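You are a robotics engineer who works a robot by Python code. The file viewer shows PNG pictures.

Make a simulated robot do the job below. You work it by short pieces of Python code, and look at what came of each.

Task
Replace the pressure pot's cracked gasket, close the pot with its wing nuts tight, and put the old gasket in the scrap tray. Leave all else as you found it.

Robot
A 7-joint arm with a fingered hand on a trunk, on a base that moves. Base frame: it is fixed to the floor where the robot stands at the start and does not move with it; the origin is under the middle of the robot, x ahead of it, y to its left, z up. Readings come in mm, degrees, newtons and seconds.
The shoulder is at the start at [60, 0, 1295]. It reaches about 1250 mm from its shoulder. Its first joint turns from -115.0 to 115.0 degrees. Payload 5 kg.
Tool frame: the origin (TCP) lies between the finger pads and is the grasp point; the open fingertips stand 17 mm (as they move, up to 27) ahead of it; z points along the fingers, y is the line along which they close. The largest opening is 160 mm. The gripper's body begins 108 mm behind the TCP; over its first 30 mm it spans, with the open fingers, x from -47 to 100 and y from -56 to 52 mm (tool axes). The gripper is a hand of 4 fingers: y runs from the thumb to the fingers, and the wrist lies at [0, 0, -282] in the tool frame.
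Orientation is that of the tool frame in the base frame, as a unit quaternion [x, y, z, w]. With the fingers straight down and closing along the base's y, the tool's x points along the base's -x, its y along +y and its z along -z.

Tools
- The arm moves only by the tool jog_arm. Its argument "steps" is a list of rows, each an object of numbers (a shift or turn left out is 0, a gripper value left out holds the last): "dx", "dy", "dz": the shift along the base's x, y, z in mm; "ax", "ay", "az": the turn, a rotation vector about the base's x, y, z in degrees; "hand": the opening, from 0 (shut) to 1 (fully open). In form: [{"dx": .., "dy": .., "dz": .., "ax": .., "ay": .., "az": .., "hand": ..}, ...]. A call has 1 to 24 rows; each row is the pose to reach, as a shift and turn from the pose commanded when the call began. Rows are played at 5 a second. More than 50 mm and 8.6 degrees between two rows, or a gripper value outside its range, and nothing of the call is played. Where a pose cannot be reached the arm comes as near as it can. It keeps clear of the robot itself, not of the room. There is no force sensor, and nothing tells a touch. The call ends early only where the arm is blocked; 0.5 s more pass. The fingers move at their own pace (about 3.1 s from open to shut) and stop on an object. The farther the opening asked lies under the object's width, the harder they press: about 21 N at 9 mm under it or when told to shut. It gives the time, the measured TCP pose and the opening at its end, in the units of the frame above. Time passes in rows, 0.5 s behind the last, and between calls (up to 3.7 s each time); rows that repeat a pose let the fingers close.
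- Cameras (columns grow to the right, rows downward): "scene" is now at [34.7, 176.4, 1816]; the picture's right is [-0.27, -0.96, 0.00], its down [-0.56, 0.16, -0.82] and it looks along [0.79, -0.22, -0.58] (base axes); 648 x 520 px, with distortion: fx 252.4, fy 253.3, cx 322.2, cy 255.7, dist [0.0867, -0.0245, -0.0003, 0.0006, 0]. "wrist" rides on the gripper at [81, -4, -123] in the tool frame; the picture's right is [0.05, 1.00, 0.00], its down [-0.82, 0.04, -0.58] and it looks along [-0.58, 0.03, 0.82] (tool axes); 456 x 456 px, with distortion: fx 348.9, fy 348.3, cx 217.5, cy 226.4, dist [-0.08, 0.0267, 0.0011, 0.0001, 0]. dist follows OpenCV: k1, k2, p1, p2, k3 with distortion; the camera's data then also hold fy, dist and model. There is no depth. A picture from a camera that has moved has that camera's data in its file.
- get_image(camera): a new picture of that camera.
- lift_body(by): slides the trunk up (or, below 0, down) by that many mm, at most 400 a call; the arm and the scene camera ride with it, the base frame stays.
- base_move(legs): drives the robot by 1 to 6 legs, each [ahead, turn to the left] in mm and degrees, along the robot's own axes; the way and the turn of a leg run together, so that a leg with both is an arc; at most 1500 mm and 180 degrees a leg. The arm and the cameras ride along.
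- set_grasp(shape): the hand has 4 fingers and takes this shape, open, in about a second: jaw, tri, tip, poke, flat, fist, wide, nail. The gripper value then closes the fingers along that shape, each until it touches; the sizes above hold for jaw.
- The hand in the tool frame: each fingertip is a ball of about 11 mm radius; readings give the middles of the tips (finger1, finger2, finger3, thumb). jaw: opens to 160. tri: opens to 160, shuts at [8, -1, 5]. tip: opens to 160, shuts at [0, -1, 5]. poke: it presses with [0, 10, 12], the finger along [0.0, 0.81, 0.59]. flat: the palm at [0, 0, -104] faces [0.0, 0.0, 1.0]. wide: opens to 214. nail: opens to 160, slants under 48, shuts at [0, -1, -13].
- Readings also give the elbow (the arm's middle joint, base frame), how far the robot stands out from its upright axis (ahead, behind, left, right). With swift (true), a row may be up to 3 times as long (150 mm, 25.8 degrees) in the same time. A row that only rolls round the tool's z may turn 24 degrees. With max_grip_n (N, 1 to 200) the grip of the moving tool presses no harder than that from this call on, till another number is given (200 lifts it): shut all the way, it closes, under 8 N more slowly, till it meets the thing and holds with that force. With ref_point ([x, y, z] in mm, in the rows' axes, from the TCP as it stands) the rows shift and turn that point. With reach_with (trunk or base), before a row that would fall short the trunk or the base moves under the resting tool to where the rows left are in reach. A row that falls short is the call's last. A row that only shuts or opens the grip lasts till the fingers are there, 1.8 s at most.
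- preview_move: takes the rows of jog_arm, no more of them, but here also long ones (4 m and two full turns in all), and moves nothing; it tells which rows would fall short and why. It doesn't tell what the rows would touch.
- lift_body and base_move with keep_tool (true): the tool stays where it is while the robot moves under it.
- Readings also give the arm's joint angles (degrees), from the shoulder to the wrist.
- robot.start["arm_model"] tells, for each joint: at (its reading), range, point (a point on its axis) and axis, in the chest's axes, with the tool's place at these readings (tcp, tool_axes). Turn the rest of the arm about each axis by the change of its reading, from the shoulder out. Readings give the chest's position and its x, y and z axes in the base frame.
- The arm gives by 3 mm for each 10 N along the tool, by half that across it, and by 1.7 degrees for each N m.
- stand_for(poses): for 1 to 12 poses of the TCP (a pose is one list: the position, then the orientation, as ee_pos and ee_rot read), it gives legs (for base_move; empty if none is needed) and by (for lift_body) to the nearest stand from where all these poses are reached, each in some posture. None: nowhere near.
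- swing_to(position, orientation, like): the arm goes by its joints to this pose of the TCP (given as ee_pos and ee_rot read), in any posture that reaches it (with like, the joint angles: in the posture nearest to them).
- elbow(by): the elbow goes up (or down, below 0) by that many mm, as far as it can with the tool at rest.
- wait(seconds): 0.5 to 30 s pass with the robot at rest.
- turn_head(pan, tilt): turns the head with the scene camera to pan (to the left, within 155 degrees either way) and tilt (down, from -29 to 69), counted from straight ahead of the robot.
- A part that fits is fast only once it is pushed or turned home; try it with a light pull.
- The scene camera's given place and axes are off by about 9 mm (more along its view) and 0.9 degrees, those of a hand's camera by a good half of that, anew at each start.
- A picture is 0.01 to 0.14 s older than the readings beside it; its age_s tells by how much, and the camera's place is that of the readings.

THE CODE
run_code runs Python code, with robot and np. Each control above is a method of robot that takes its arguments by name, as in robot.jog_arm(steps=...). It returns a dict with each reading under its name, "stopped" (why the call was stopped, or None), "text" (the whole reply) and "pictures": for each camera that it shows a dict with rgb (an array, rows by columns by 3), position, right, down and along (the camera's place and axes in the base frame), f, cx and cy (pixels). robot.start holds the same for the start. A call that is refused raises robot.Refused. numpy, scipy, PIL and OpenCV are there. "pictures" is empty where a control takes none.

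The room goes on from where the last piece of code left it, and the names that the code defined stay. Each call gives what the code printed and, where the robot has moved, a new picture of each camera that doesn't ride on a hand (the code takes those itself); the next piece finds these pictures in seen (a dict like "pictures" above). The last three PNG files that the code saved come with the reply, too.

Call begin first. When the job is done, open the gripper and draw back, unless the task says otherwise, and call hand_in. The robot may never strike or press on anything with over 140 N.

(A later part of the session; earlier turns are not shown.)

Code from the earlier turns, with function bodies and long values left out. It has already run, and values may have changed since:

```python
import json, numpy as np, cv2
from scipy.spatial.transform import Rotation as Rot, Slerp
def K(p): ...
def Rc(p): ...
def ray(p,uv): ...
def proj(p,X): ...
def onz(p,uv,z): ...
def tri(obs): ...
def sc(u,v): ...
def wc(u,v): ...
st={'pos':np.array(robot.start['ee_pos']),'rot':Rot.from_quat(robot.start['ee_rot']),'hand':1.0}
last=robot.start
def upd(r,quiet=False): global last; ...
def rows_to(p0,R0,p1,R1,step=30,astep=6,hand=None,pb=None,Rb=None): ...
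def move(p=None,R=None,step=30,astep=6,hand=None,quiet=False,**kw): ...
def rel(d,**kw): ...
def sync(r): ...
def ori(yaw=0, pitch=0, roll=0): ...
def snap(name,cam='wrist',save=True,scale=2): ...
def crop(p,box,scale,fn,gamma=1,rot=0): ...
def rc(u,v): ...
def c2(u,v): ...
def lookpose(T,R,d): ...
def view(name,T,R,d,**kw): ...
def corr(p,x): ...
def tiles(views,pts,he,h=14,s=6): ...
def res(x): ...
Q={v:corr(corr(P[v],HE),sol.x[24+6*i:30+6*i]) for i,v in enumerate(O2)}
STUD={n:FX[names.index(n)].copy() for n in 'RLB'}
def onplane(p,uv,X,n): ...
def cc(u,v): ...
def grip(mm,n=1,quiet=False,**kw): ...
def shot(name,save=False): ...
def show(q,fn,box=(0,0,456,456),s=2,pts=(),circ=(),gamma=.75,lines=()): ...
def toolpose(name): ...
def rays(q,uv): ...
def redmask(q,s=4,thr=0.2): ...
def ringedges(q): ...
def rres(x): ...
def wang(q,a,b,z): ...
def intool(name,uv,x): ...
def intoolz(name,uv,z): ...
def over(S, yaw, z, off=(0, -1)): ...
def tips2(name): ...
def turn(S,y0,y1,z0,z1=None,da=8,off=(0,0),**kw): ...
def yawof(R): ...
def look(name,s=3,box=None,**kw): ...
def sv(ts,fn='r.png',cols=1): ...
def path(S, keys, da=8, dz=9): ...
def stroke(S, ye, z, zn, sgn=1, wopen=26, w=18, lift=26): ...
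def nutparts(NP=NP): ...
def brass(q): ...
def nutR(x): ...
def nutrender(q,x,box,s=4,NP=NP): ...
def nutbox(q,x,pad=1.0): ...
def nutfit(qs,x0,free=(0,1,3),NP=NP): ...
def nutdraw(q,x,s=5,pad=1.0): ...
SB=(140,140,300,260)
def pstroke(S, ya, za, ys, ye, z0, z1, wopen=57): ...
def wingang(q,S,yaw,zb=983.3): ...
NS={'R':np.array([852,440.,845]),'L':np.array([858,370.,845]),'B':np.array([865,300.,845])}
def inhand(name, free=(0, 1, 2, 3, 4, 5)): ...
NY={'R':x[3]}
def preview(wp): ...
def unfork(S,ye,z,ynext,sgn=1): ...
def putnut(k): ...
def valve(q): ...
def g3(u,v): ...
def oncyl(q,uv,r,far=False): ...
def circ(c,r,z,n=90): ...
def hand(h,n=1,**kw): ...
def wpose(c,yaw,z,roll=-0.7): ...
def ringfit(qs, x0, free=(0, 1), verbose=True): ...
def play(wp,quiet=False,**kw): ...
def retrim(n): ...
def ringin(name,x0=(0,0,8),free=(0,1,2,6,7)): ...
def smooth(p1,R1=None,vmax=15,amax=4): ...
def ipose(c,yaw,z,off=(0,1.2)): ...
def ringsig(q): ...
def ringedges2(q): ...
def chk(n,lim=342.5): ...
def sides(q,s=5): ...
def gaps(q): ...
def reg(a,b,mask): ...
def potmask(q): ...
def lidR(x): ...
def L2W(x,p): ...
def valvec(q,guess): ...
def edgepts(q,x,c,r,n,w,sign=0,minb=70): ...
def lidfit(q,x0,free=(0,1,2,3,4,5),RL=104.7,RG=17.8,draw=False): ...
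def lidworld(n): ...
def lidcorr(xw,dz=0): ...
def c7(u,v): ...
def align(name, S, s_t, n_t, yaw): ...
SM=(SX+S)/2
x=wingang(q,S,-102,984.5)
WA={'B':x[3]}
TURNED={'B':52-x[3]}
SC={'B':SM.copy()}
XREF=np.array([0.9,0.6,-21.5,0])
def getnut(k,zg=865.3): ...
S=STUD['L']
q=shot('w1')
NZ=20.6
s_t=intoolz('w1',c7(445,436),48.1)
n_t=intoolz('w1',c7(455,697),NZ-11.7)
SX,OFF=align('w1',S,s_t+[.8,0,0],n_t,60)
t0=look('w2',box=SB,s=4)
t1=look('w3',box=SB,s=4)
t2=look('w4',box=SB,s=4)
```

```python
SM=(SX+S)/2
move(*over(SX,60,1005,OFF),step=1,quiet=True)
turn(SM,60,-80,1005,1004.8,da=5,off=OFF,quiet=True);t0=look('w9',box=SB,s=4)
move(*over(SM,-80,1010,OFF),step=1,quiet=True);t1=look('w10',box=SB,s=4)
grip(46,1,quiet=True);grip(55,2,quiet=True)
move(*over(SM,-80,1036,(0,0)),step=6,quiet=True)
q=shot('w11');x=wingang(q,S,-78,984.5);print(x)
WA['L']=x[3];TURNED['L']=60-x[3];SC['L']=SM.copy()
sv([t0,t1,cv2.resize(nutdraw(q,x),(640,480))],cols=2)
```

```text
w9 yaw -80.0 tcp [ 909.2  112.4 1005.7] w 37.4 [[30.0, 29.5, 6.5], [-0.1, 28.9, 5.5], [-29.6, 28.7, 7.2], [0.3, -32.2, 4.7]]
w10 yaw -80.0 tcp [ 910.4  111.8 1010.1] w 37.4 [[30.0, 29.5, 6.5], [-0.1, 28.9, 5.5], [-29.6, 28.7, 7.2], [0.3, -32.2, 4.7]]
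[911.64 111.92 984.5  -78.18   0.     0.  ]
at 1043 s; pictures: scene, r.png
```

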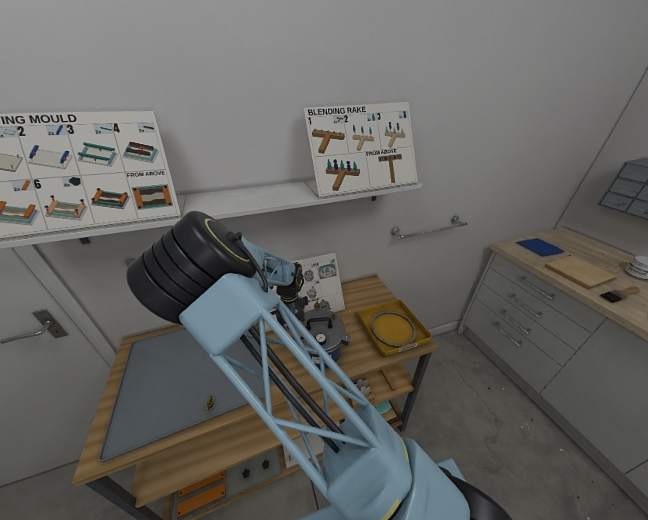

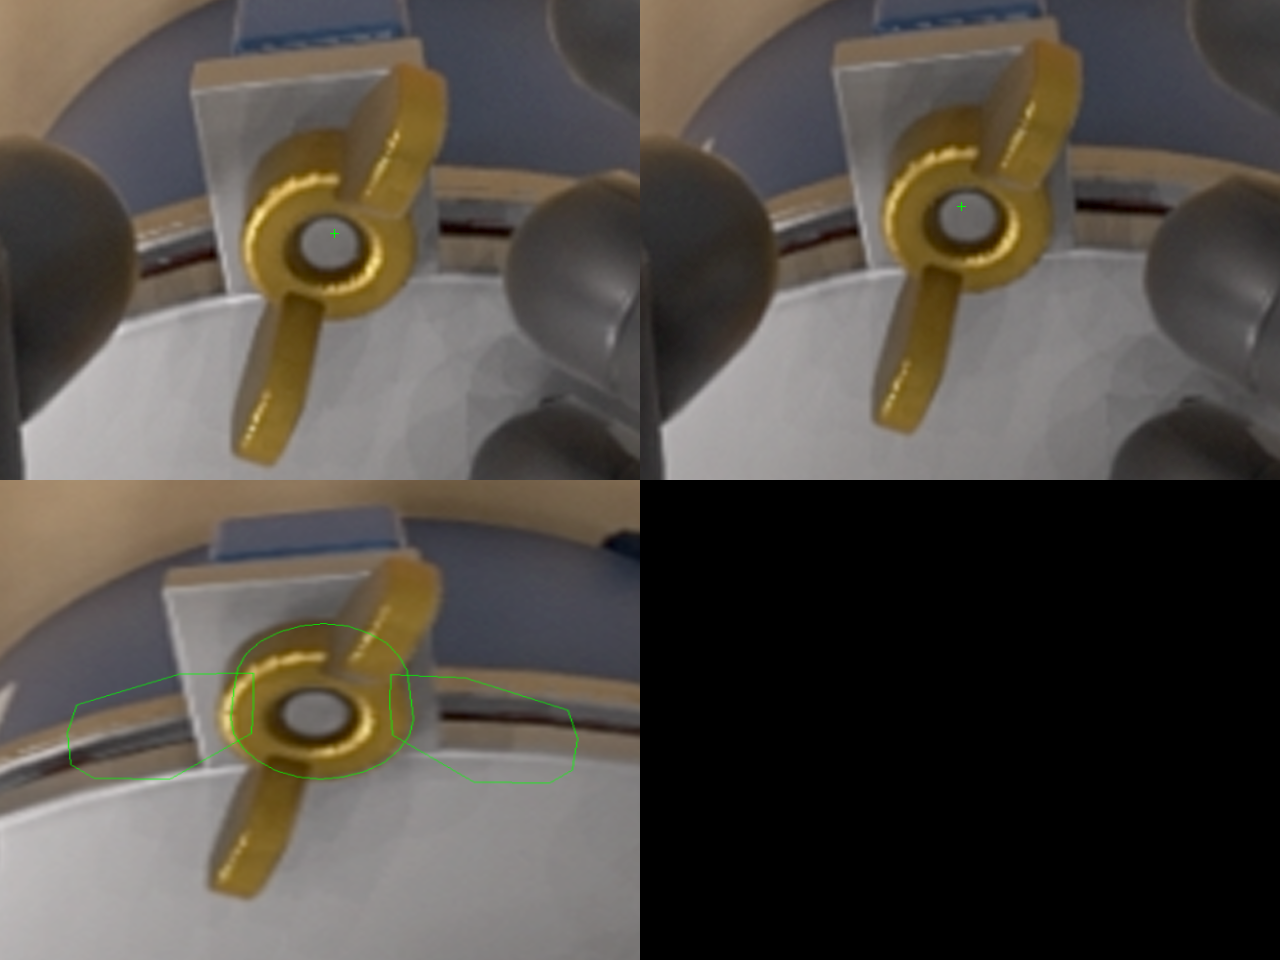

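```python
def wingany(q,S,near,zb=984):
    b=nutbox(q,[S[0],S[1],zb]);m=cv2.GaussianBlur(brass(q)[b[1]:b[3],b[0]:b[2]],(0,0),2)
    A=np.arange(near-90,near+90,10);c=[((cv2.GaussianBlur(nutrender(q,np.array([S[0],S[1],zb,a,0,0]),b),(0,0),2)-m)**2).sum() for a in A]
    return nutfit([q],[S[0],S[1],zb,A[int(np.argmin(c))]],free=(0,1,3))
x=wingany(Q['w11'],S,-10);print(x);ys=x[3]
play(path(SM,[(-80,1036,None),(ys,1036,57),(ys,1005,None),(ys,1005,None)]),quiet=True)
q=shot('w12');xi=nutfit([inhand('w12')],[0,0,-20.5,0],free=(0,1,3));print(xi)
grip(50,1);grip(38,3);t0=look('w12',box=SB,s=4)
turn(SM,ys,-80,1005,1005,da=4,quiet=True);t1=look('w13',box=SB,s=4)
move(*over(SM,-80,1009.5,(0,0)),step=1,quiet=True);t2=look('w14',box=SB,s=4)
sv([t0,t1,t2],cols=2)
```

```text
[911.34 111.44 984.    -8.07   0.     0.  ]
[ -0.06   0.28 -20.5   -1.33   0.     0.  ]
ask 50 w 49.3 [[30.0, 36.0, 7.6], [-0.1, 35.3, 7.8], [-29.5, 36.2, 5.5], [0.4, -36.7, 4.2]] [911.8, 110.7, 1007.3] None
ask 38 w 39.5 [[30.0, 26.9, 5.8], [0.1, 34.1, 6.9], [-29.6, 26.8, 5.7], [0.3, -32.5, 4.2]] [910.3, 109.5, 1006.0] None
w12 yaw -8.0 tcp [ 910.8  111.9 1006.8] w 41.4 [[29.9, 29.9, 6.0], [0.8, 32.8, 7.4], [-30.2, 29.1, 5.7], [0.3, -32.5, 4.2]]
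w13 yaw -79.8 tcp [ 910.   111.7 1005.8] w 41.4 [[29.6, 27.0, 5.7], [0.8, 32.8, 7.4], [-30.3, 28.1, 5.2], [-0.1, -34.2, 3.1]]
w14 yaw -79.8 tcp [ 910.1  113.5 1008.3] w 41.0 [[29.6, 27.0, 5.7], [0.8, 32.8, 7.4], [-30.3, 28.1, 5.2], [-0.1, -34.2, 3.1]]
at 1056 s; pictures: scene, r.png
```

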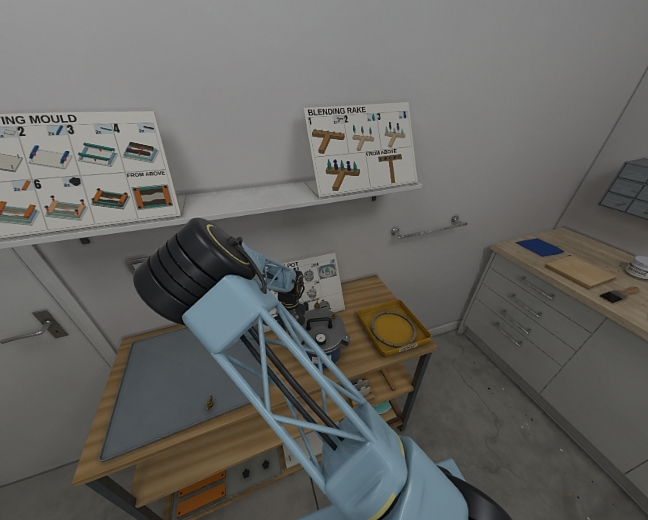

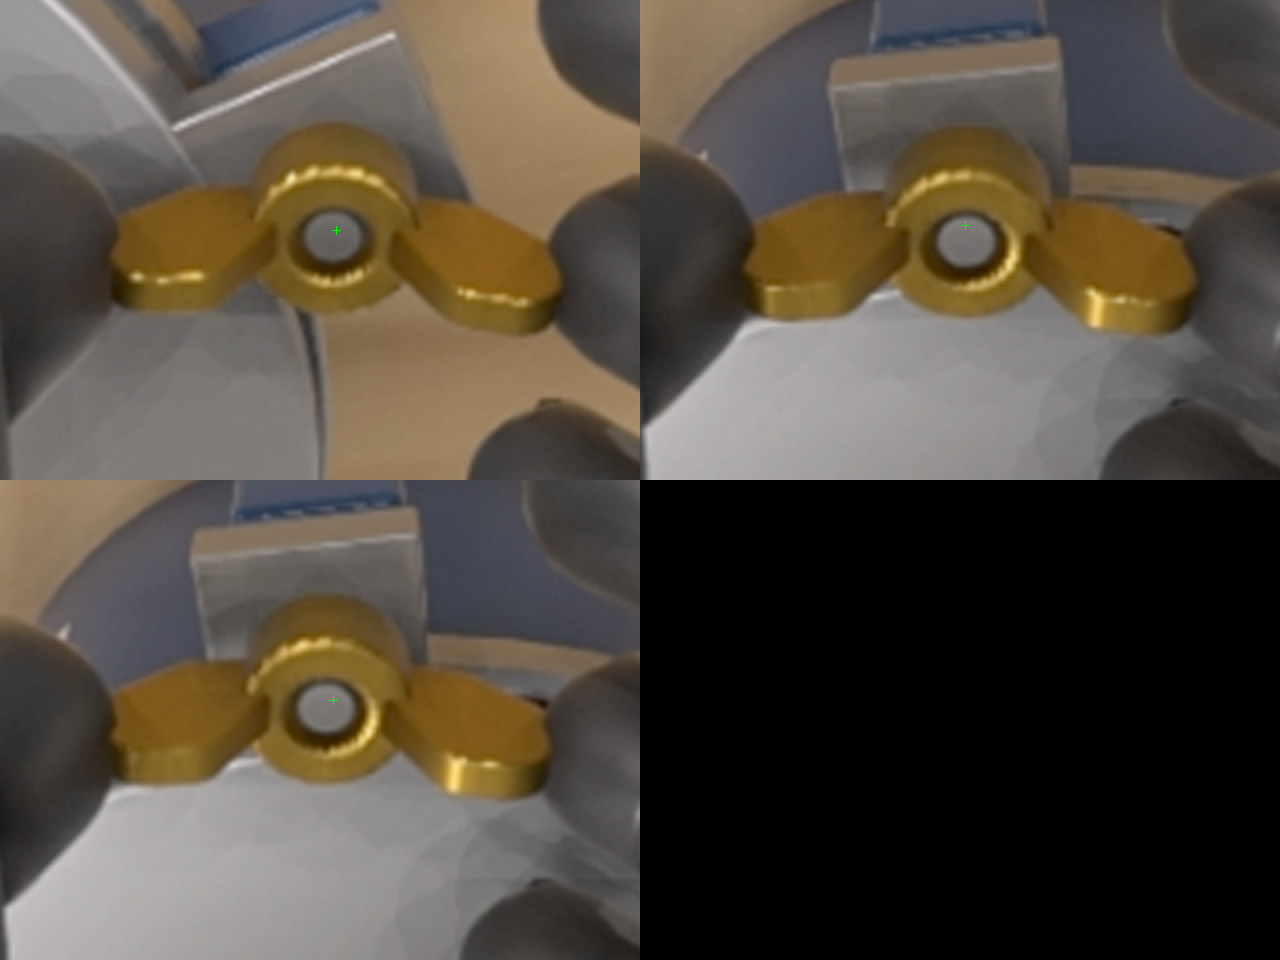

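```python
grip(46,1,quiet=True);grip(55,2,quiet=True)
move(*over(SM,-80,1036,(0,0)),step=6,quiet=True)
q=shot('w11');x=wingany(q,S,-80);print(x)
WA['L']=x[3];TURNED['L']=60-x[3];SC['L']=SM.copy()
move(*over(SM,-80,1060,(0,0)),step=10,quiet=True)
XREF=np.array([1.4,0.6,-21,0])
sv(getnut('R'),cols=2)
S=STUD['R']
play(smooth([850,400,1075],ori(-110),vmax=25,amax=6),quiet=True)
play(smooth([850,0,1075],ori(-120),vmax=25,amax=6),quiet=True)
play(smooth(*over(S,-120,1075,(0,0)),vmax=20,amax=6),quiet=True)
move(*over(S,-120,1042,(0,0)),step=5,quiet=True)
q=shot('w1');print(q['tcp'],toolpose('w1')[0])
show(q,'r2.png',box=(160,100,290,240),s=7,pts=[S]);
```

```text
[910.31 112.71 984.   -79.02   0.     0.  ]
nut [ 846.96  441.03  845.   -101.43    0.      0.  ]
before pinch [ -0.05  -1.88 -21.    -0.53   0.     0.  ] [849.1 441.7 868.3]
adjusted [ -0.47  -0.5  -21.    -0.08   0.     0.  ] [845.9 442.4 870.9]
ask 38 w 39.5 [[29.9, 27.7, 6.2], [0.3, 34.5, 7.0], [-29.7, 27.8, 5.9], [-0.5, -32.7, 4.2]] [846.2, 443.5, 866.2] None
p8 yaw -102.0 tcp [845.9 443.6 865.9] w 39.9 [[31.0, 27.9, 5.3], [-0.1, 33.7, 7.3], [-29.7, 27.8, 5.9], [-0.5, -32.7, 4.2]]
p9 yaw -102.0 tcp [846.4 443.5 890.7] w 40.1 [[31.0, 27.9, 5.3], [-0.5, 33.7, 6.2], [-29.7, 27.8, 5.9], [0.4, -32.6, 3.5]]
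[ 874.2  -91.5 1043.5] [ 874.13  -90.37 1043.82]
at 1090 s; pictures: scene, r.png, r2.png
```

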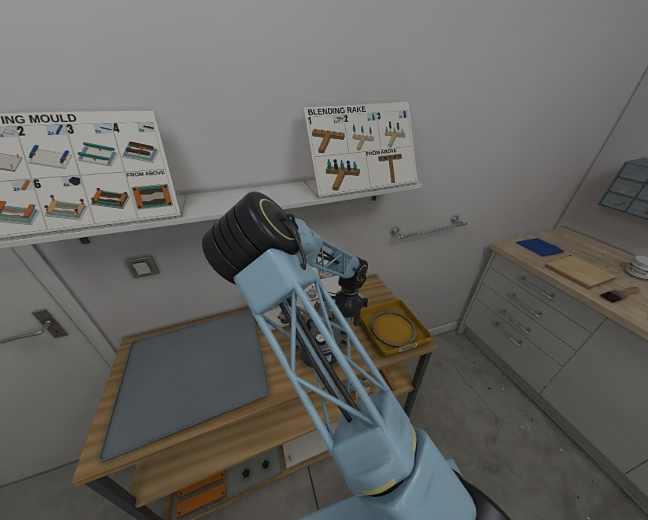

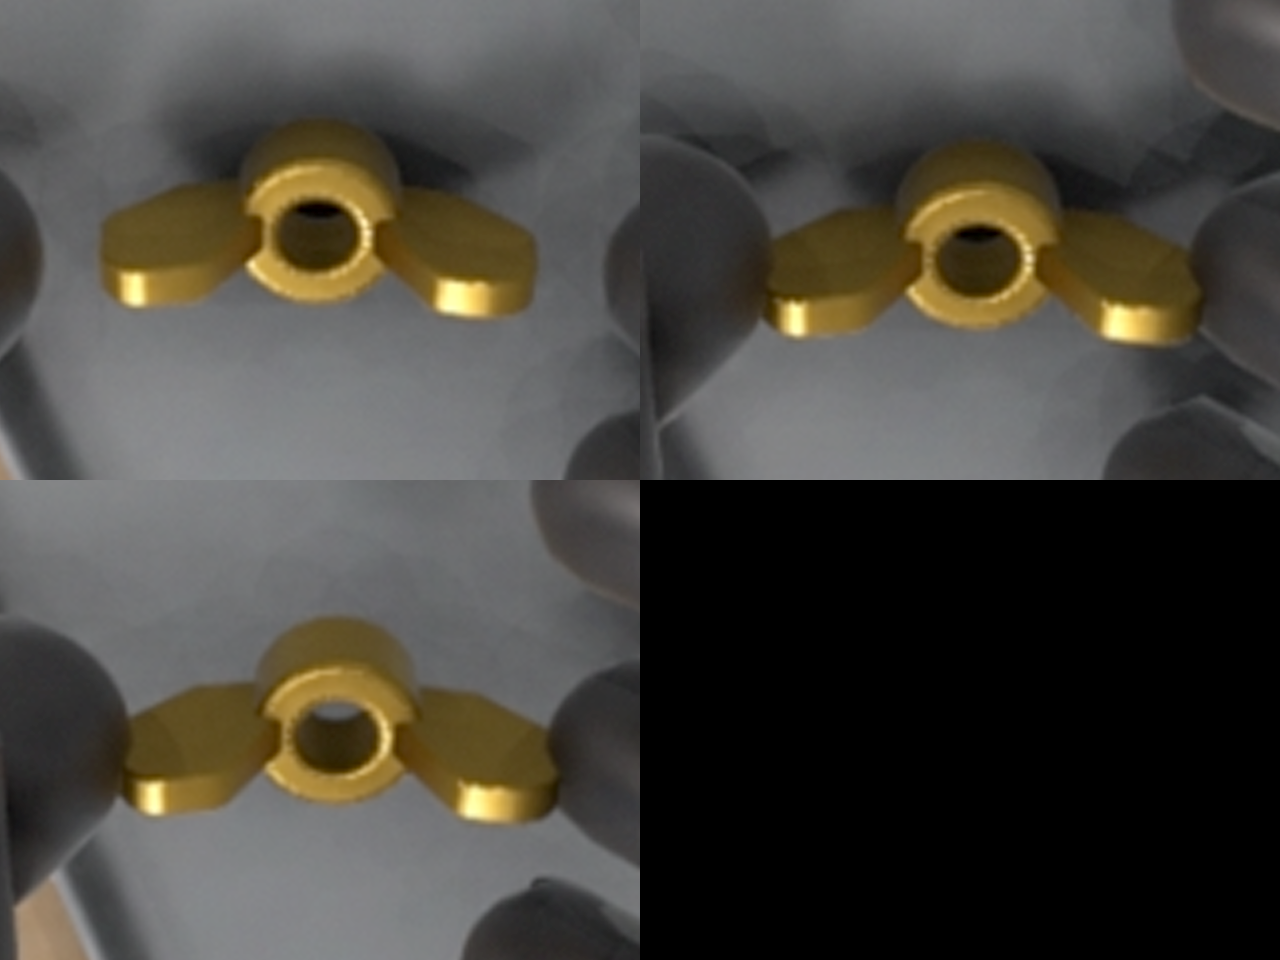

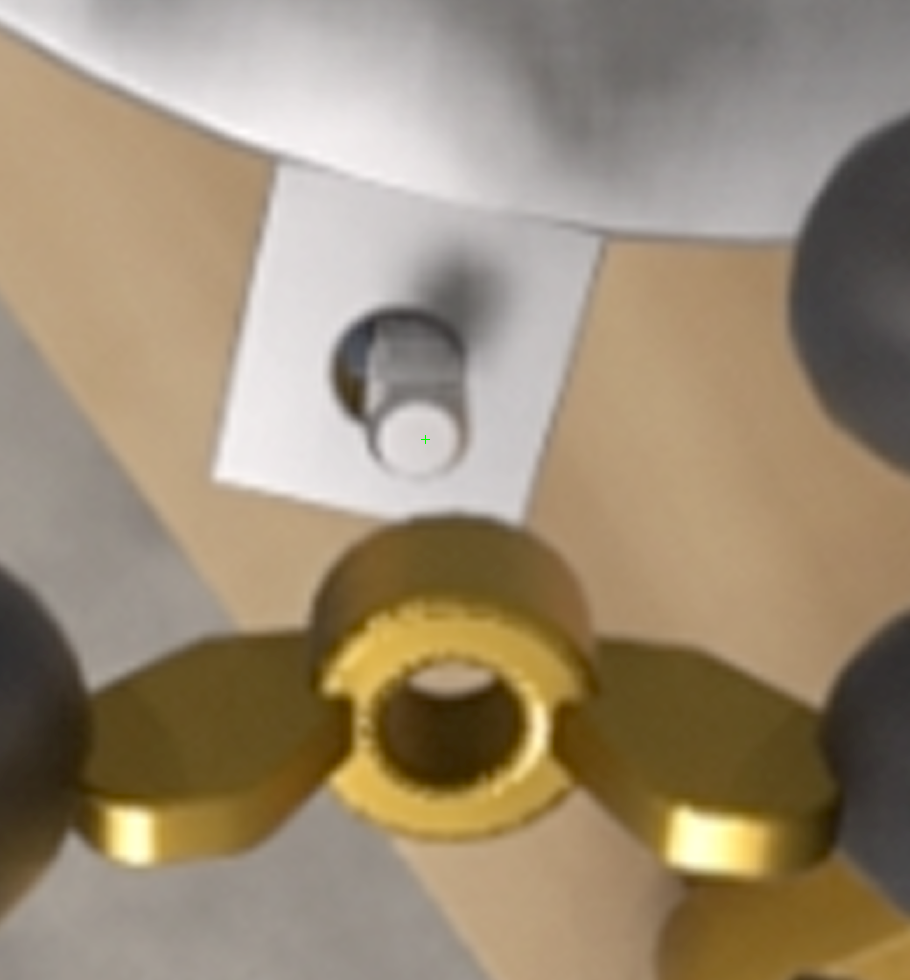

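```python
NZ=21.2
s_t=intoolz('w1',c7(419,440),49.3);n_t=intoolz('w1',c7(451,725),NZ-11.7);print(s_t,n_t)
SX,OFF=align('w1',S,s_t+[.8,0,0],n_t,-120)
move(*over(SX,-120,993+NZ+3,OFF),step=4,quiet=True);t0=look('w2',box=SB,s=4)
move(*over(SX,-120,993+NZ-3,OFF),step=1,quiet=True);t1=look('w3',box=SB,s=4)
move(*over(SX,-120,993+NZ-7,OFF),step=1,quiet=True);t2=look('w4',box=SB,s=4)
sv([t0,t1,t2],cols=2)
```

```text
[-0.47 -0.43 49.3 ] [-1.05  1.53  9.5 ]
stud (commanded frame) [873.56 -90.27] vs [873.78 -90.77]
w2 yaw -119.8 tcp [ 874.2  -89.6 1017.2] w 39.9 [[31.0, 27.9, 5.3], [0.1, 34.4, 6.8], [-29.4, 28.1, 6.0], [0.6, -32.3, 3.5]]
w3 yaw -119.8 tcp [ 874.8  -88.8 1010.9] w 39.9 [[31.0, 27.9, 5.3], [0.1, 34.4, 6.8], [-29.4, 28.1, 6.0], [0.1, -33.9, 4.1]]
w4 yaw -119.8 tcp [ 873.3  -87.6 1008.3] w 40.3 [[31.0, 27.9, 5.3], [-0.4, 33.3, 6.9], [-29.4, 28.1, 6.0], [0.1, -33.9, 4.1]]
at 1095 s; pictures: scene, r.png
```

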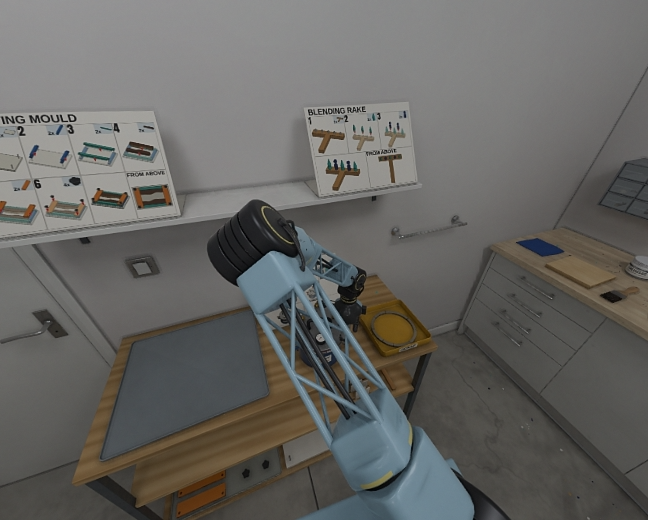

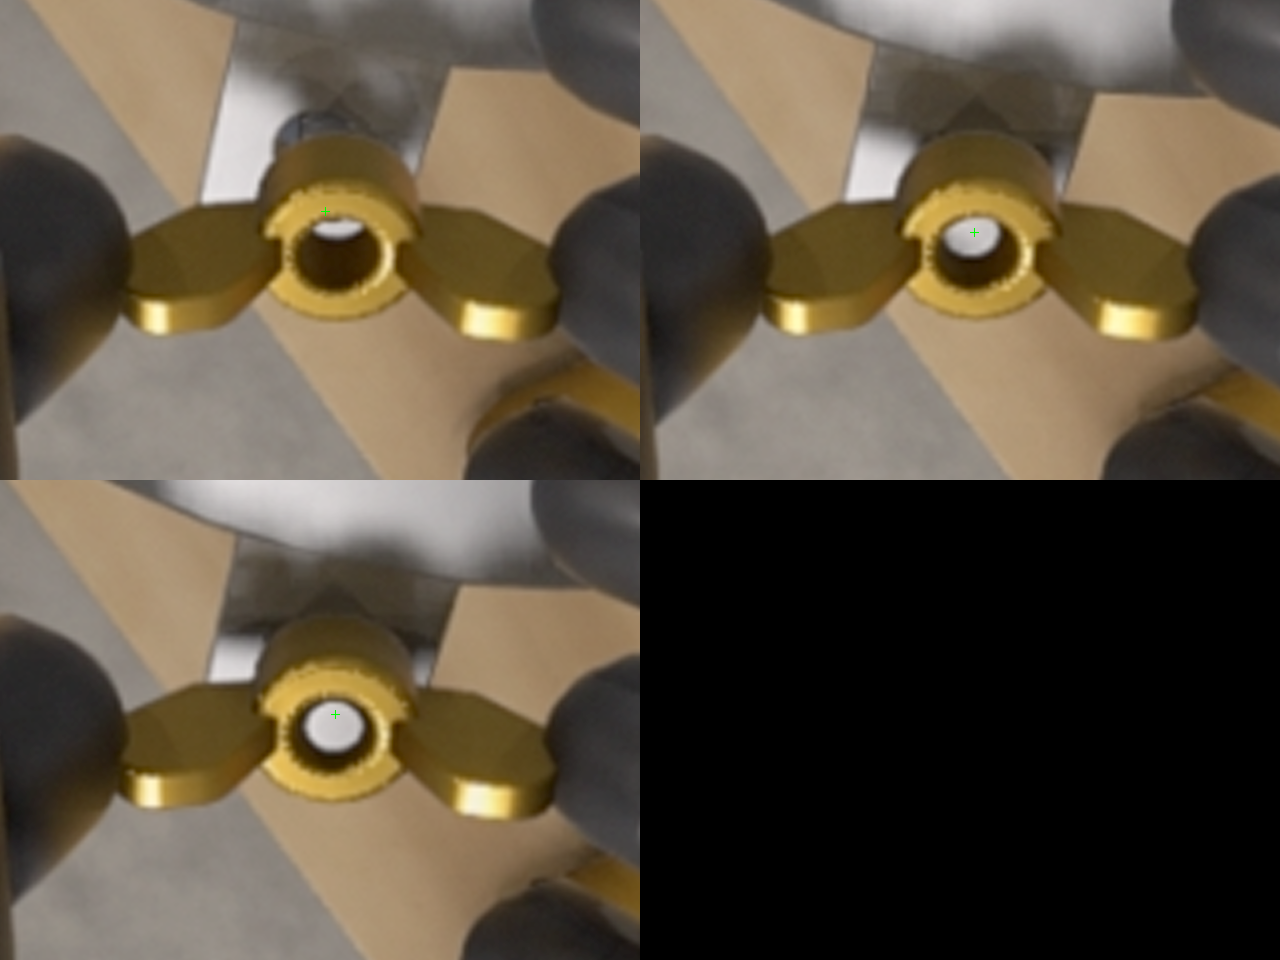

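```python
SM=(SX+S)/2
move(*over(SX,-120,1005,OFF),step=1,quiet=True)
turn(SM,-120,-160,1005,1005,da=4,off=OFF,quiet=True);t0=look('w9',box=SB,s=4)
grip(46,1,quiet=True);grip(55,2,quiet=True)
move(*over(SM,-160,1005,(0,0)),step=1,quiet=True)
q=shot('w11');x=wingany(q,S,-160);print(x);ys=x[3]
move(*over(SM,ys,1005,(0,0)),step=1,quiet=True)
grip(50,1);grip(38,3)
turn(SM,ys,-250,1005,1005,da=4,quiet=True);t1=look('w13',box=SB,s=4)
move(*over(SM,-250,1009.5,(0,0)),step=1,quiet=True);t2=look('w14',box=SB,s=4)
grip(46,1,quiet=True);grip(55,2,quiet=True)
move(*over(SM,-250,1036,(0,0)),step=6,quiet=True)
q=shot('w11');x=wingany(q,S,-240);print(x)
WA['R']=x[3];TURNED['R']=-120-x[3];SC['R']=SM.copy();print(WA,TURNED)
sv([t0,t1,t2,cv2.resize(nutdraw(q,x),(640,480))],cols=2)
```

```text
w9 yaw -160.1 tcp [ 874.6  -89.2 1007.3] w 40.1 [[31.0, 27.9, 5.3], [-0.4, 33.3, 6.9], [-29.4, 28.1, 6.0], [0.1, -33.9, 4.1]]
[ 873.08  -90.91  984.   -157.9     0.      0.  ]
ask 50 w 49.3 [[30.1, 36.5, 5.9], [0.1, 34.4, 6.6], [-29.1, 35.1, 6.1], [0.2, -36.6, 4.2]] [874.0, -90.4, 1005.4] None
ask 38 w 39.2 [[30.3, 26.4, 5.2], [0.4, 32.9, 6.9], [-30.5, 25.9, 5.1], [0.6, -32.7, 4.1]] [874.2, -89.7, 1005.8] None
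w13 yaw -250.0 tcp [ 875.   -91.6 1005.4] w 39.8 [[29.8, 28.9, 6.5], [0.0, 34.1, 7.1], [-30.0, 27.9, 6.3], [0.6, -32.7, 4.1]]
w14 yaw -250.0 tcp [ 874.7  -90.3 1008.7] w 39.5 [[29.8, 28.9, 6.5], [0.0, 34.1, 7.1], [-30.0, 27.9, 6.3], [0.6, -32.7, 4.1]]
[ 875.19  -89.76  984.   -248.45    0.      0.  ]
{'B': np.float64(-107.69179240005452), 'L': np.float64(-79.01616534614361), 'R': np.float64(-248.44542489215002)} {'B': np.float64(159.6917924000545), 'L': np.float64(139.01616534614362), 'R': np.float64(128.44542489215002)}
at 1116 s; pictures: scene, r.png
```

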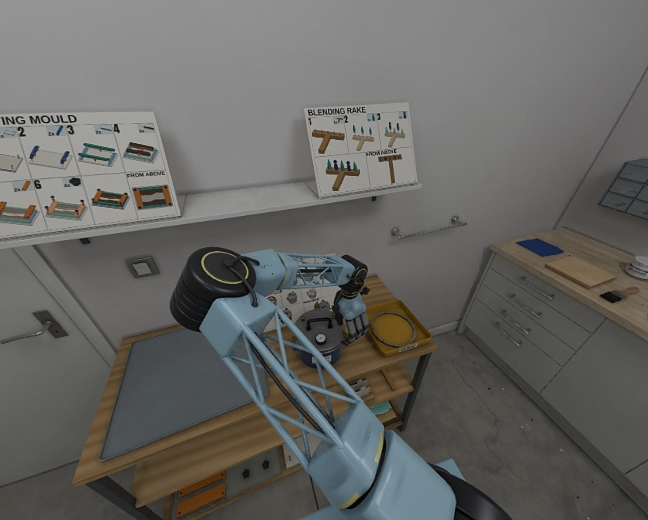

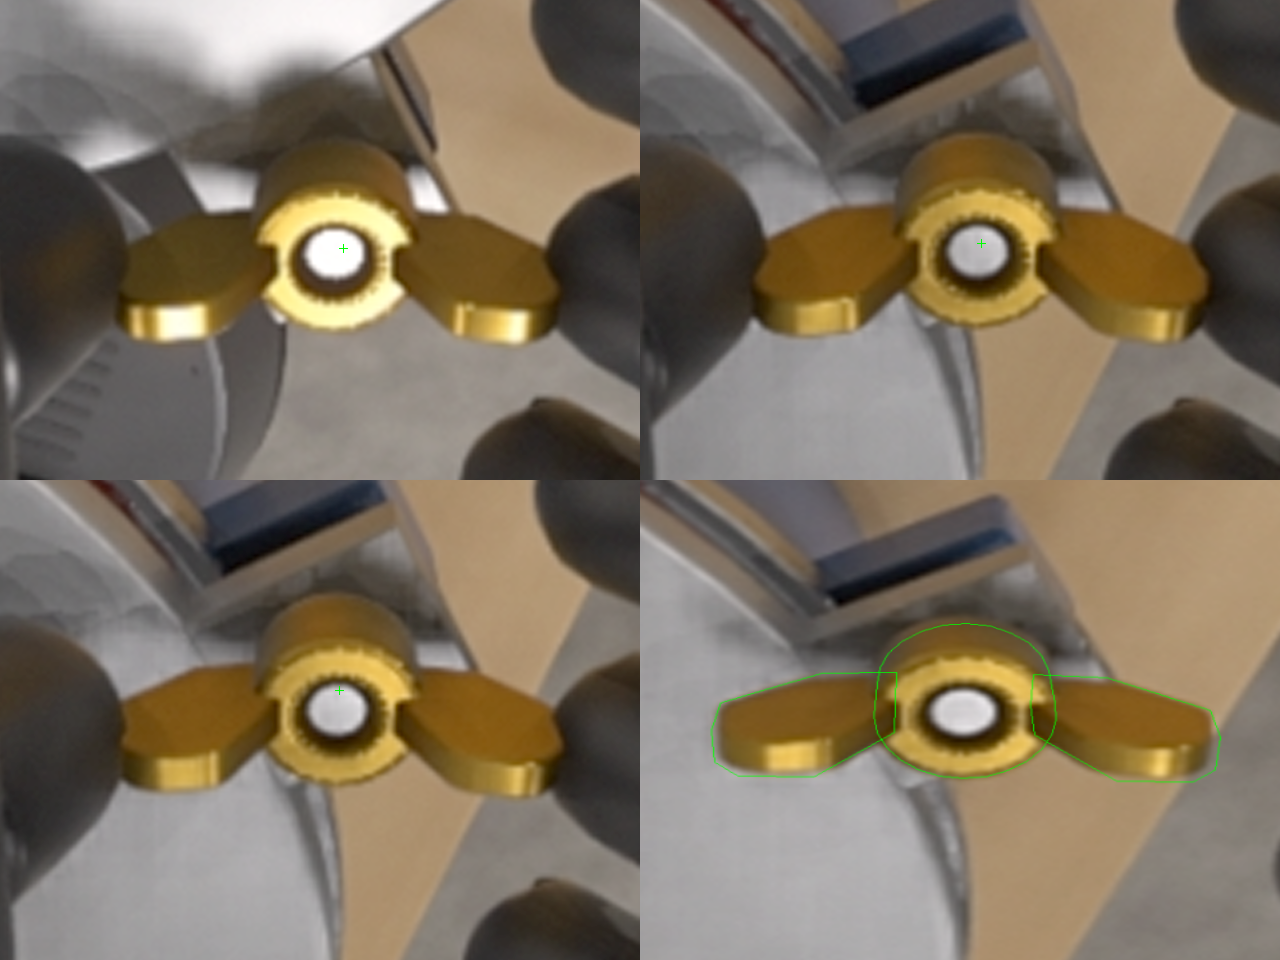

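```python
FB=(140,130,300,260)
def lag(name='f'):
    q=shot(name);xi=nutfit([inhand(name)],[0,0,-20.5,-40],free=(0,1,3));return xi,show(q,None,box=FB,s=3,pts=list(STUD.values()))
def fork_in(S,ya,za,ys,z):
    play(path(S,[(ya,za,None),(ya,1034,None),(ys,1034,27),(ys,1034,None),(ys,z,None),(ys,z,18),(ys,z,18)]),quiet=True)
def rundown(k,ya,ys,ye,goal,z=1004.3):
    # ya: present yaw (hand above the nut); first stroke from ys to ye; full strokes while the total stays under goal
    S=SC[k];w0=ys-57;fork_in(S,ya,1036,ys,z);ts=[]
    turn(S,ys,ye,z,da=7,quiet=True);xi,t=lag();ts.append(t);TURNED[k]+=w0-(ye-40);print(k,'turned',round(TURNED[k]),xi)
    while TURNED[k]+180<=goal:
        stroke(S,ye,z,z-.3,sgn=-1,lift=27);z-=.3;TURNED[k]+=180;xi,t=lag();ts.append(t);print(k,'turned',round(TURNED[k]),xi)
        if xi[3]>-33: print('lagging');break
    return z,ts
z,ts=rundown('R',-250,WA['R']+57,-290,800);sv(ts,cols=3);print(last['joint angles'])
```

```text
R turned 210 [  0.41   0.58 -20.5  -40.64   0.     0.  ]
R turned 390 [  0.5    0.75 -20.5  -40.68   0.     0.  ]
R turned 570 [  0.28   0.89 -20.5  -41.02   0.     0.  ]
R turned 750 [  0.43   0.48 -20.5  -41.28   0.     0.  ]
[-40.1, 65.4, -67.6, 114.7, 74.4, 60.8, 134.2]
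at 1173 s; pictures: scene, r.png
```

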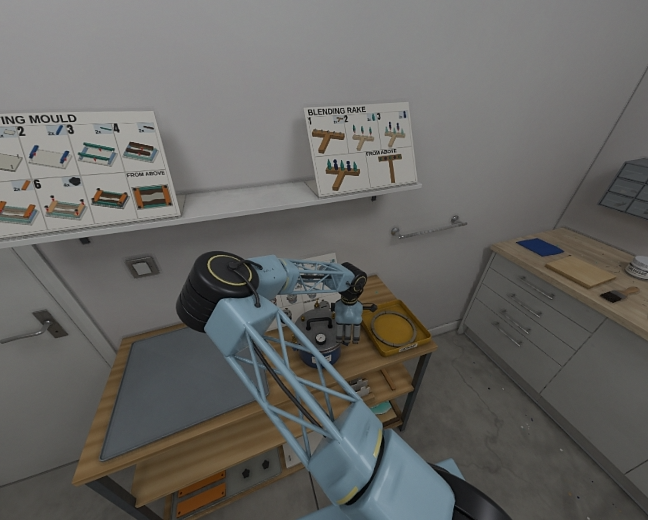

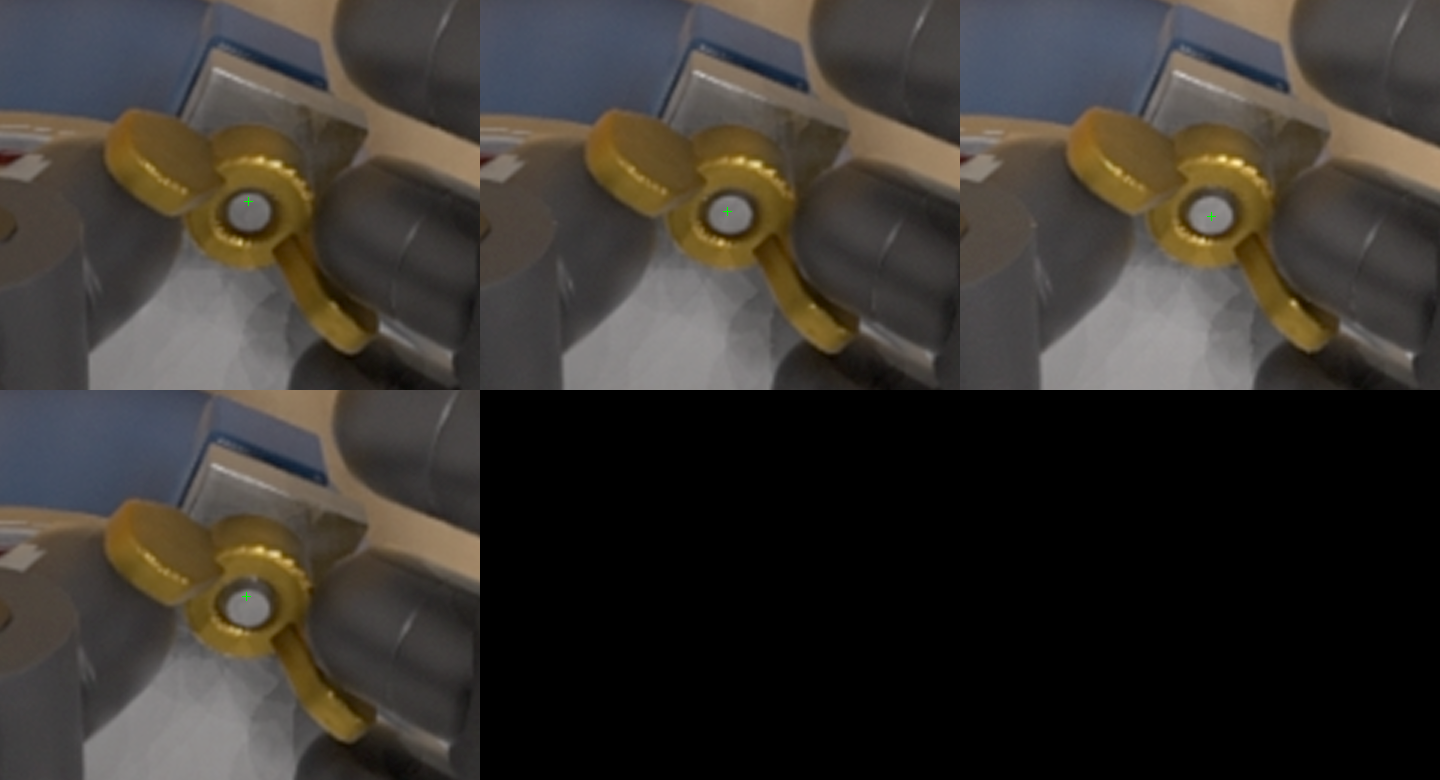

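```python
def restart(k,ye,z):
    S=SC[k];ys=ye+180
    play(path(S,[(ye,z,None),(ye+16,z,26),(ye+16,z,None),(ye+16,z+27,None),(ys+18,z+27,None),(ys+18,z+27,None),(ys+18,z,None),(ys+18,z,18),(ys+18,z,18),(ys,z,None)]),quiet=True)
    return ys
def creep(k,y,ylim,z,stop=-37.5,log=None):
    S=SC[k];ts=[]
    while y>ylim+.1:
        d=min(y-ylim,30 if TURNED[k]<870 else 10)
        turn(S,y,y-d,z,da=5,quiet=True);y-=d;TURNED[k]+=d;xi,t=lag();ts.append(t)
        print(k,'yaw',y,'meas',round(yawof(Q['f']['tr']),1),'hand total',round(TURNED[k]),'wing in hand',round(xi[3],1),xi[:2],Q['f']['tips'][[1,3],1],flush=True)
        if xi[3]>stop: return y,True,ts
    return y,False,ts
y=restart('R',-290,z);y,hit,ts=creep('R',y,-290,z)
if not hit:
    y=restart('R',-290,z-.3);y,hit,ts=creep('R',y,-290,z-.3)
sv(ts[-6:],cols=3)
```

```text
R yaw -140 meas -139.8 hand total 780 wing in hand -43.0 [ 1.2  -0.15] [ 20.3 -21.9]
R yaw -170 meas -169.9 hand total 810 wing in hand -43.4 [1.61 0.63] [ 20.6 -21.9]
R yaw -200 meas -199.9 hand total 840 wing in hand -41.2 [0.61 1.19] [ 20.  -21.9]
R yaw -230 meas -230.1 hand total 870 wing in hand -41.0 [0.71 1.19] [ 19.3 -21.9]
R yaw -240 meas -240.1 hand total 880 wing in hand -41.0 [0.82 1.07] [ 20.2 -21.9]
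R yaw -250 meas -250.0 hand total 890 wing in hand -41.8 [0.44 0.98] [ 18.2 -21.1]
R yaw -260 meas -260.0 hand total 900 wing in hand -41.9 [0.67 0.57] [ 18.2 -22.4]
R yaw -270 meas -269.8 hand total 910 wing in hand -41.2 [0.47 1.55] [ 20.1 -22.1]
R yaw -280 meas 80.0 hand total 920 wing in hand -41.1 [-0.05  1.15] [ 19.8 -22.1]
R yaw -290 meas 70.2 hand total 930 wing in hand -41.8 [0.04 0.74] [ 18.6 -21.8]
R yaw -120 meas -120.0 hand total 940 wing in hand -43.0 [ 1.68 -0.57] [ 19.9 -23.2]
R yaw -130 meas -130.1 hand total 950 wing in hand -44.9 [ 1.63 -0.18] [ 19.9 -20.4]
R yaw -140 meas -140.0 hand total 960 wing in hand -43.2 [ 1.68 -0.28] [ 19.9 -21.9]
R yaw -150 meas -150.1 hand total 970 wing in hand -44.0 [2.   0.53] [ 19.9 -21.9]
R yaw -160 meas -160.0 hand total 980 wing in hand -42.7 [1.2  0.76] [ 19.9 -21.9]
R yaw -170 meas -169.9 hand total 990 wing in hand -41.7 [1.16 0.24] [ 19.9 -21.9]
R yaw -180 meas -179.9 hand total 1000 wing in hand -41.3 [0.91 0.98] [ 19.9 -20.8]
R yaw -190 meas -189.8 hand total 1010 wing in hand -44.0 [2.06 0.69] [ 19.9 -22.3]
R yaw -200 meas -200.0 hand total 1020 wing in hand -41.2 [1.14 0.98] [ 19.9 -22. ]
R yaw -210 meas -210.0 hand total 1030 wing in hand -41.3 [1.03 0.99] [ 20.4 -22. ]
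R yaw -220 meas -220.1 hand total 1040 wing in hand -42.2 [1.07 0.56] [ 19.4 -22. ]
R yaw -230 meas -230.1 hand total 1050 wing in hand -41.7 [0.66 1.39] [ 19.8 -21.1]
R yaw -240 meas -240.0 hand total 1060 wing in hand -41.1 [0.4  1.07] [ 19.7 -21.9]
R yaw -250 meas -250.0 hand total 1070 wing in hand -41.1 [0.44 0.98] [ 19.9 -22.1]
R yaw -260 meas -259.9 hand total 1080 wing in hand -41.2 [0.05 1.  ] [ 19.9 -22.1]
R yaw -270 meas -269.8 hand total 1090 wing in hand -41.4 [-0.03  0.96] [ 19.5 -22.1]
R yaw -280 meas 80.0 hand total 1100 wing in hand -40.5 [-0.01  0.5 ] [ 18.7 -22.1]
R yaw -290 meas 70.0 hand total 1110 wing in hand -41.0 [-0.52  0.8 ] [ 19.9 -22.1]
at 1232 s; pictures: scene, r.png
```

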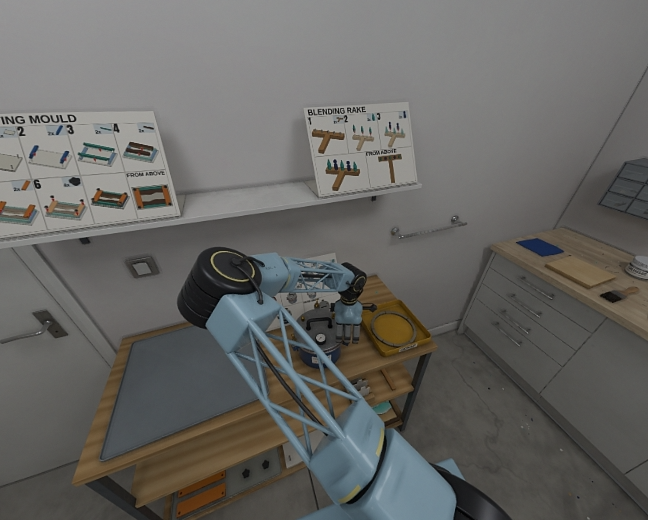

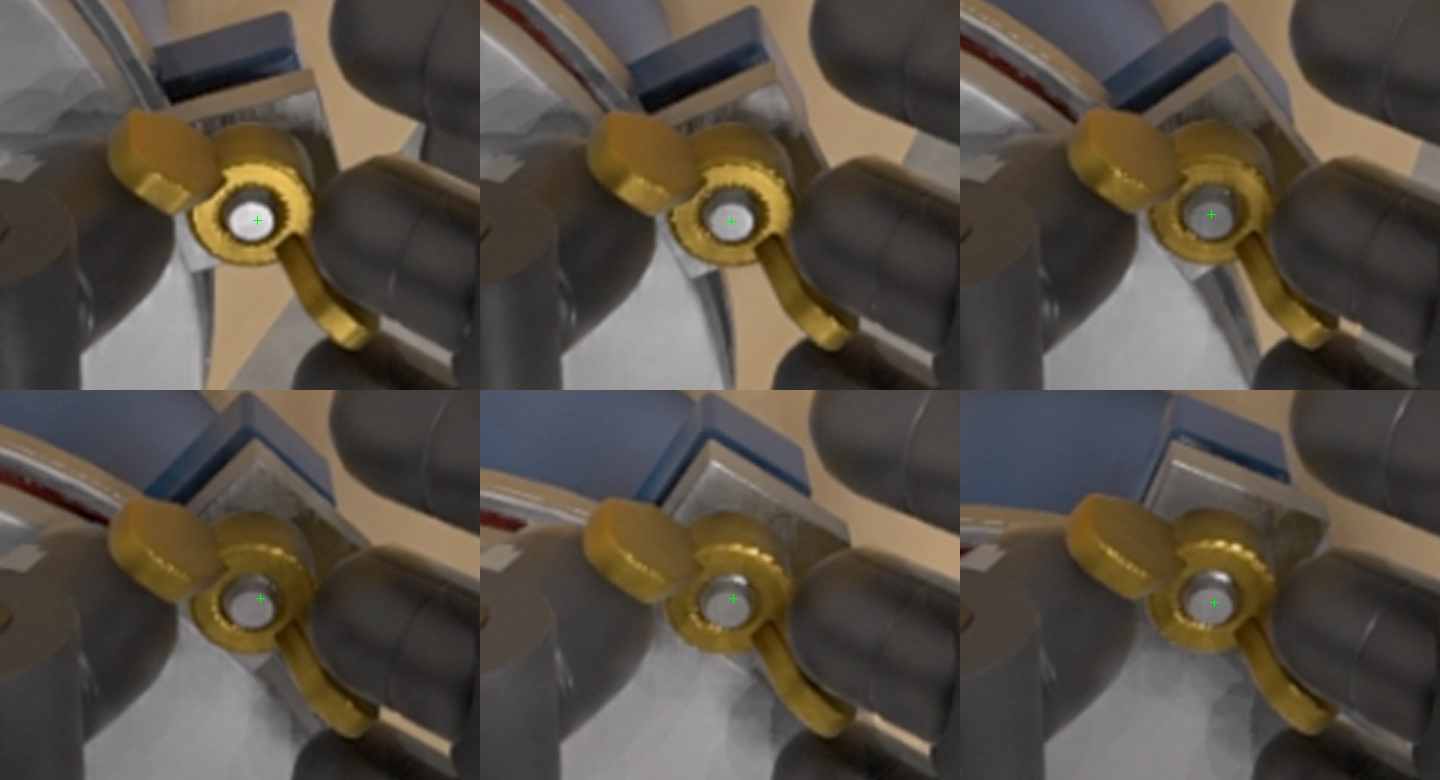

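```python
z=1003.0
y=restart('R',-290,z);y,hit,ts=creep('R',y,-290,z,stop=-38.5)
sv(ts[-6:],cols=3);print(y,hit)
```

```text
R yaw -120 meas -119.9 hand total 1120 wing in hand -39.9 [1.5  0.05] [ 19.9 -21.6]
R yaw -130 meas -129.8 hand total 1130 wing in hand -40.4 [ 1.2  -0.01] [ 19.9 -21.6]
R yaw -140 meas -139.9 hand total 1140 wing in hand -39.7 [0.8  0.74] [ 19.6 -21.1]
R yaw -150 meas -150.1 hand total 1150 wing in hand -39.8 [1.03 0.59] [ 20.4 -21.6]
R yaw -160 meas -159.7 hand total 1160 wing in hand -39.2 [0.93 0.96] [ 19.5 -20.8]
R yaw -170 meas -170.0 hand total 1170 wing in hand -39.7 [1.16 0.53] [ 18.8 -22. ]
R yaw -180 meas -179.8 hand total 1180 wing in hand -39.3 [1.12 0.7 ] [ 19.6 -22. ]
R yaw -190 meas -189.9 hand total 1190 wing in hand -39.8 [1.03 1.05] [ 19.6 -20.8]
R yaw -200 meas -199.6 hand total 1200 wing in hand -38.7 [0.81 0.96] [ 19.6 -22.7]
R yaw -210 meas -209.7 hand total 1210 wing in hand -38.7 [0.96 0.85] [ 19.6 -22.7]
R yaw -220 meas -219.5 hand total 1220 wing in hand -39.0 [0.63 1.26] [ 20.  -22.7]
R yaw -230 meas -229.8 hand total 1230 wing in hand -38.3 [0.41 1.13] [ 20.  -22.2]
-230 True
at 1257 s; pictures: scene, r.png
```

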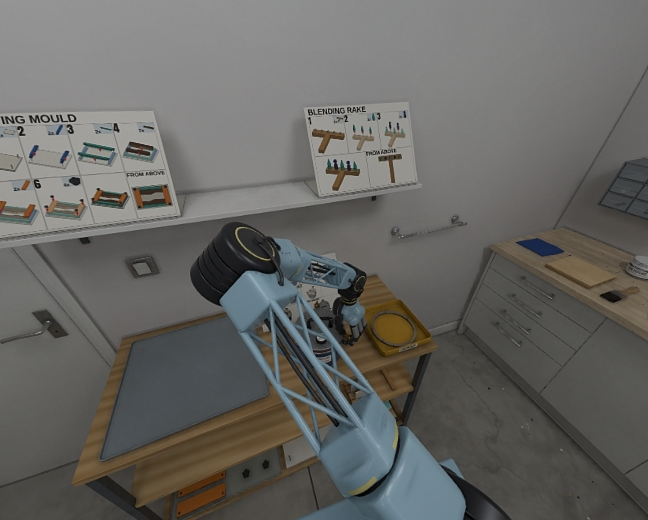

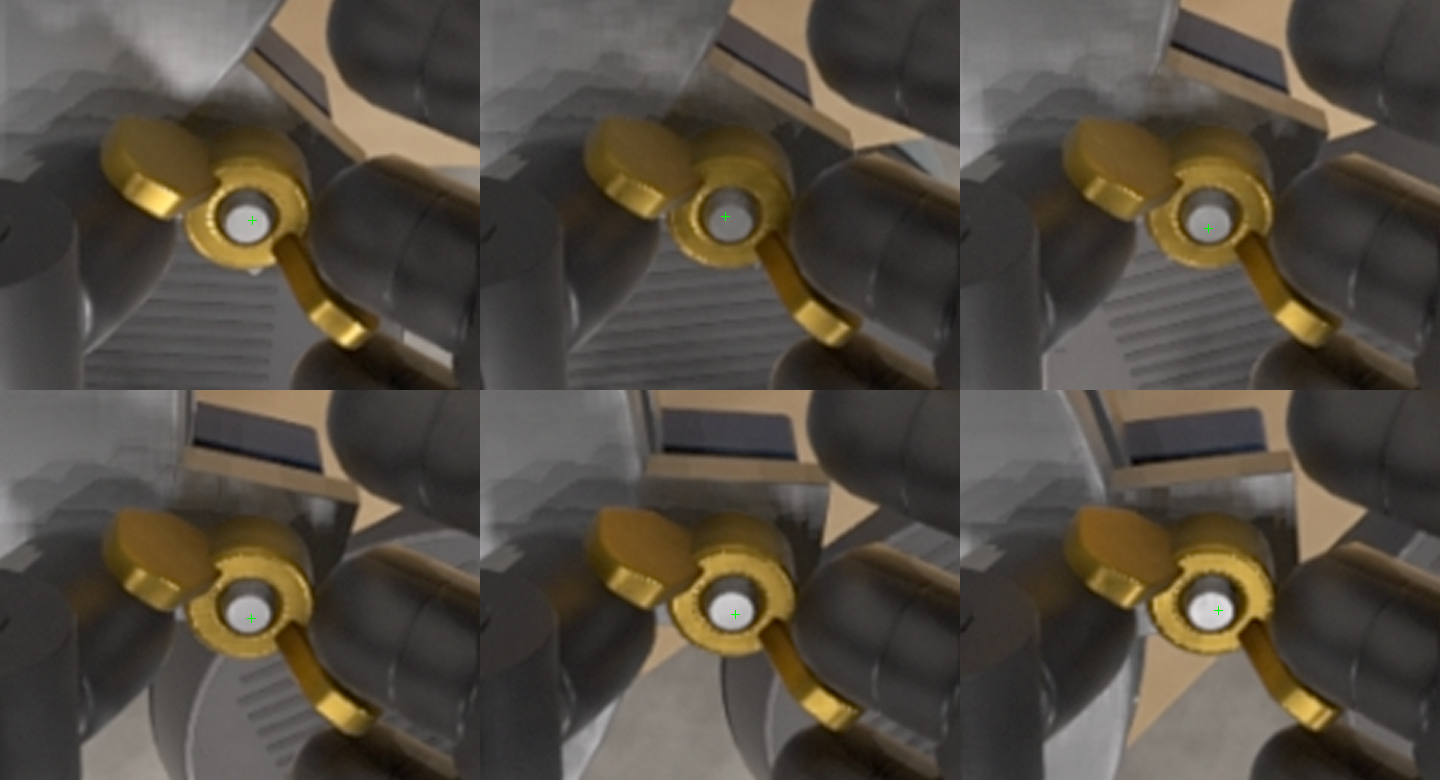

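```python
for v in('r6','r7','r8','r9','r10','r11','r12','l2','l3','l4','l5','k2','k3','k4','k5'):
    xi=nutfit([inhand(v)],[0,0,-20.5,42],free=(0,1,3));yw=yawof(Q[v]['tr']);print(v,'hand',round(yw,1),'wing in hand',round(xi[3],1),'from tight',round((yw+xi[3]+10.4+90)%180-90,1),Q[v]['tips'][[1,3],1])
sv([show(Q[v],None,box=(185,170,255,235),s=7) for v in('r7','r8','f','r6')],cols=2)
```

```text
r6 hand -243.1 wing in hand 54.1 from tight 1.5 [ 19.6 -21.3]
r7 hand -223.4 wing in hand 34.5 from tight 1.5 [ 21.1 -22.5]
r8 hand -211.4 wing in hand 35.2 from tight 14.1 [ 21.1 -22.5]
r9 hand -166.1 wing in hand 40.6 from tight 64.9 [ 19.8 -21.9]
r10 hand -121.1 wing in hand 42.2 from tight -68.5 [ 19.8 -21.9]
r11 hand -121.1 wing in hand 41.4 from tight -69.3 [ 20.  -22.2]
r12 hand -121.0 wing in hand 41.0 from tight -69.6 [ 19.5 -20.9]
l2 hand -63.1 wing in hand 55.2 from tight 2.5 [ 20.  -22.3]
l3 hand -30.5 wing in hand 36.8 from tight 16.7 [ 20.  -21.9]
l4 hand 59.7 wing in hand 40.9 from tight -69.0 [ 20.  -22.7]
l5 hand 60.1 wing in hand 43.2 from tight -66.3 [ 20.6 -20.7]
k2 hand -63.1 wing in hand 54.0 from tight 1.3 [ 20.1 -23. ]
k3 hand -30.4 wing in hand 37.4 from tight 17.4 [ 20.1 -22. ]
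k4 hand 39.9 wing in hand 41.5 from tight -88.2 [ 20.1 -22. ]
k5 hand 39.9 wing in hand 42.1 from tight -87.6 [ 20.2 -22.4]
at 1257 s; pictures: r.png
```

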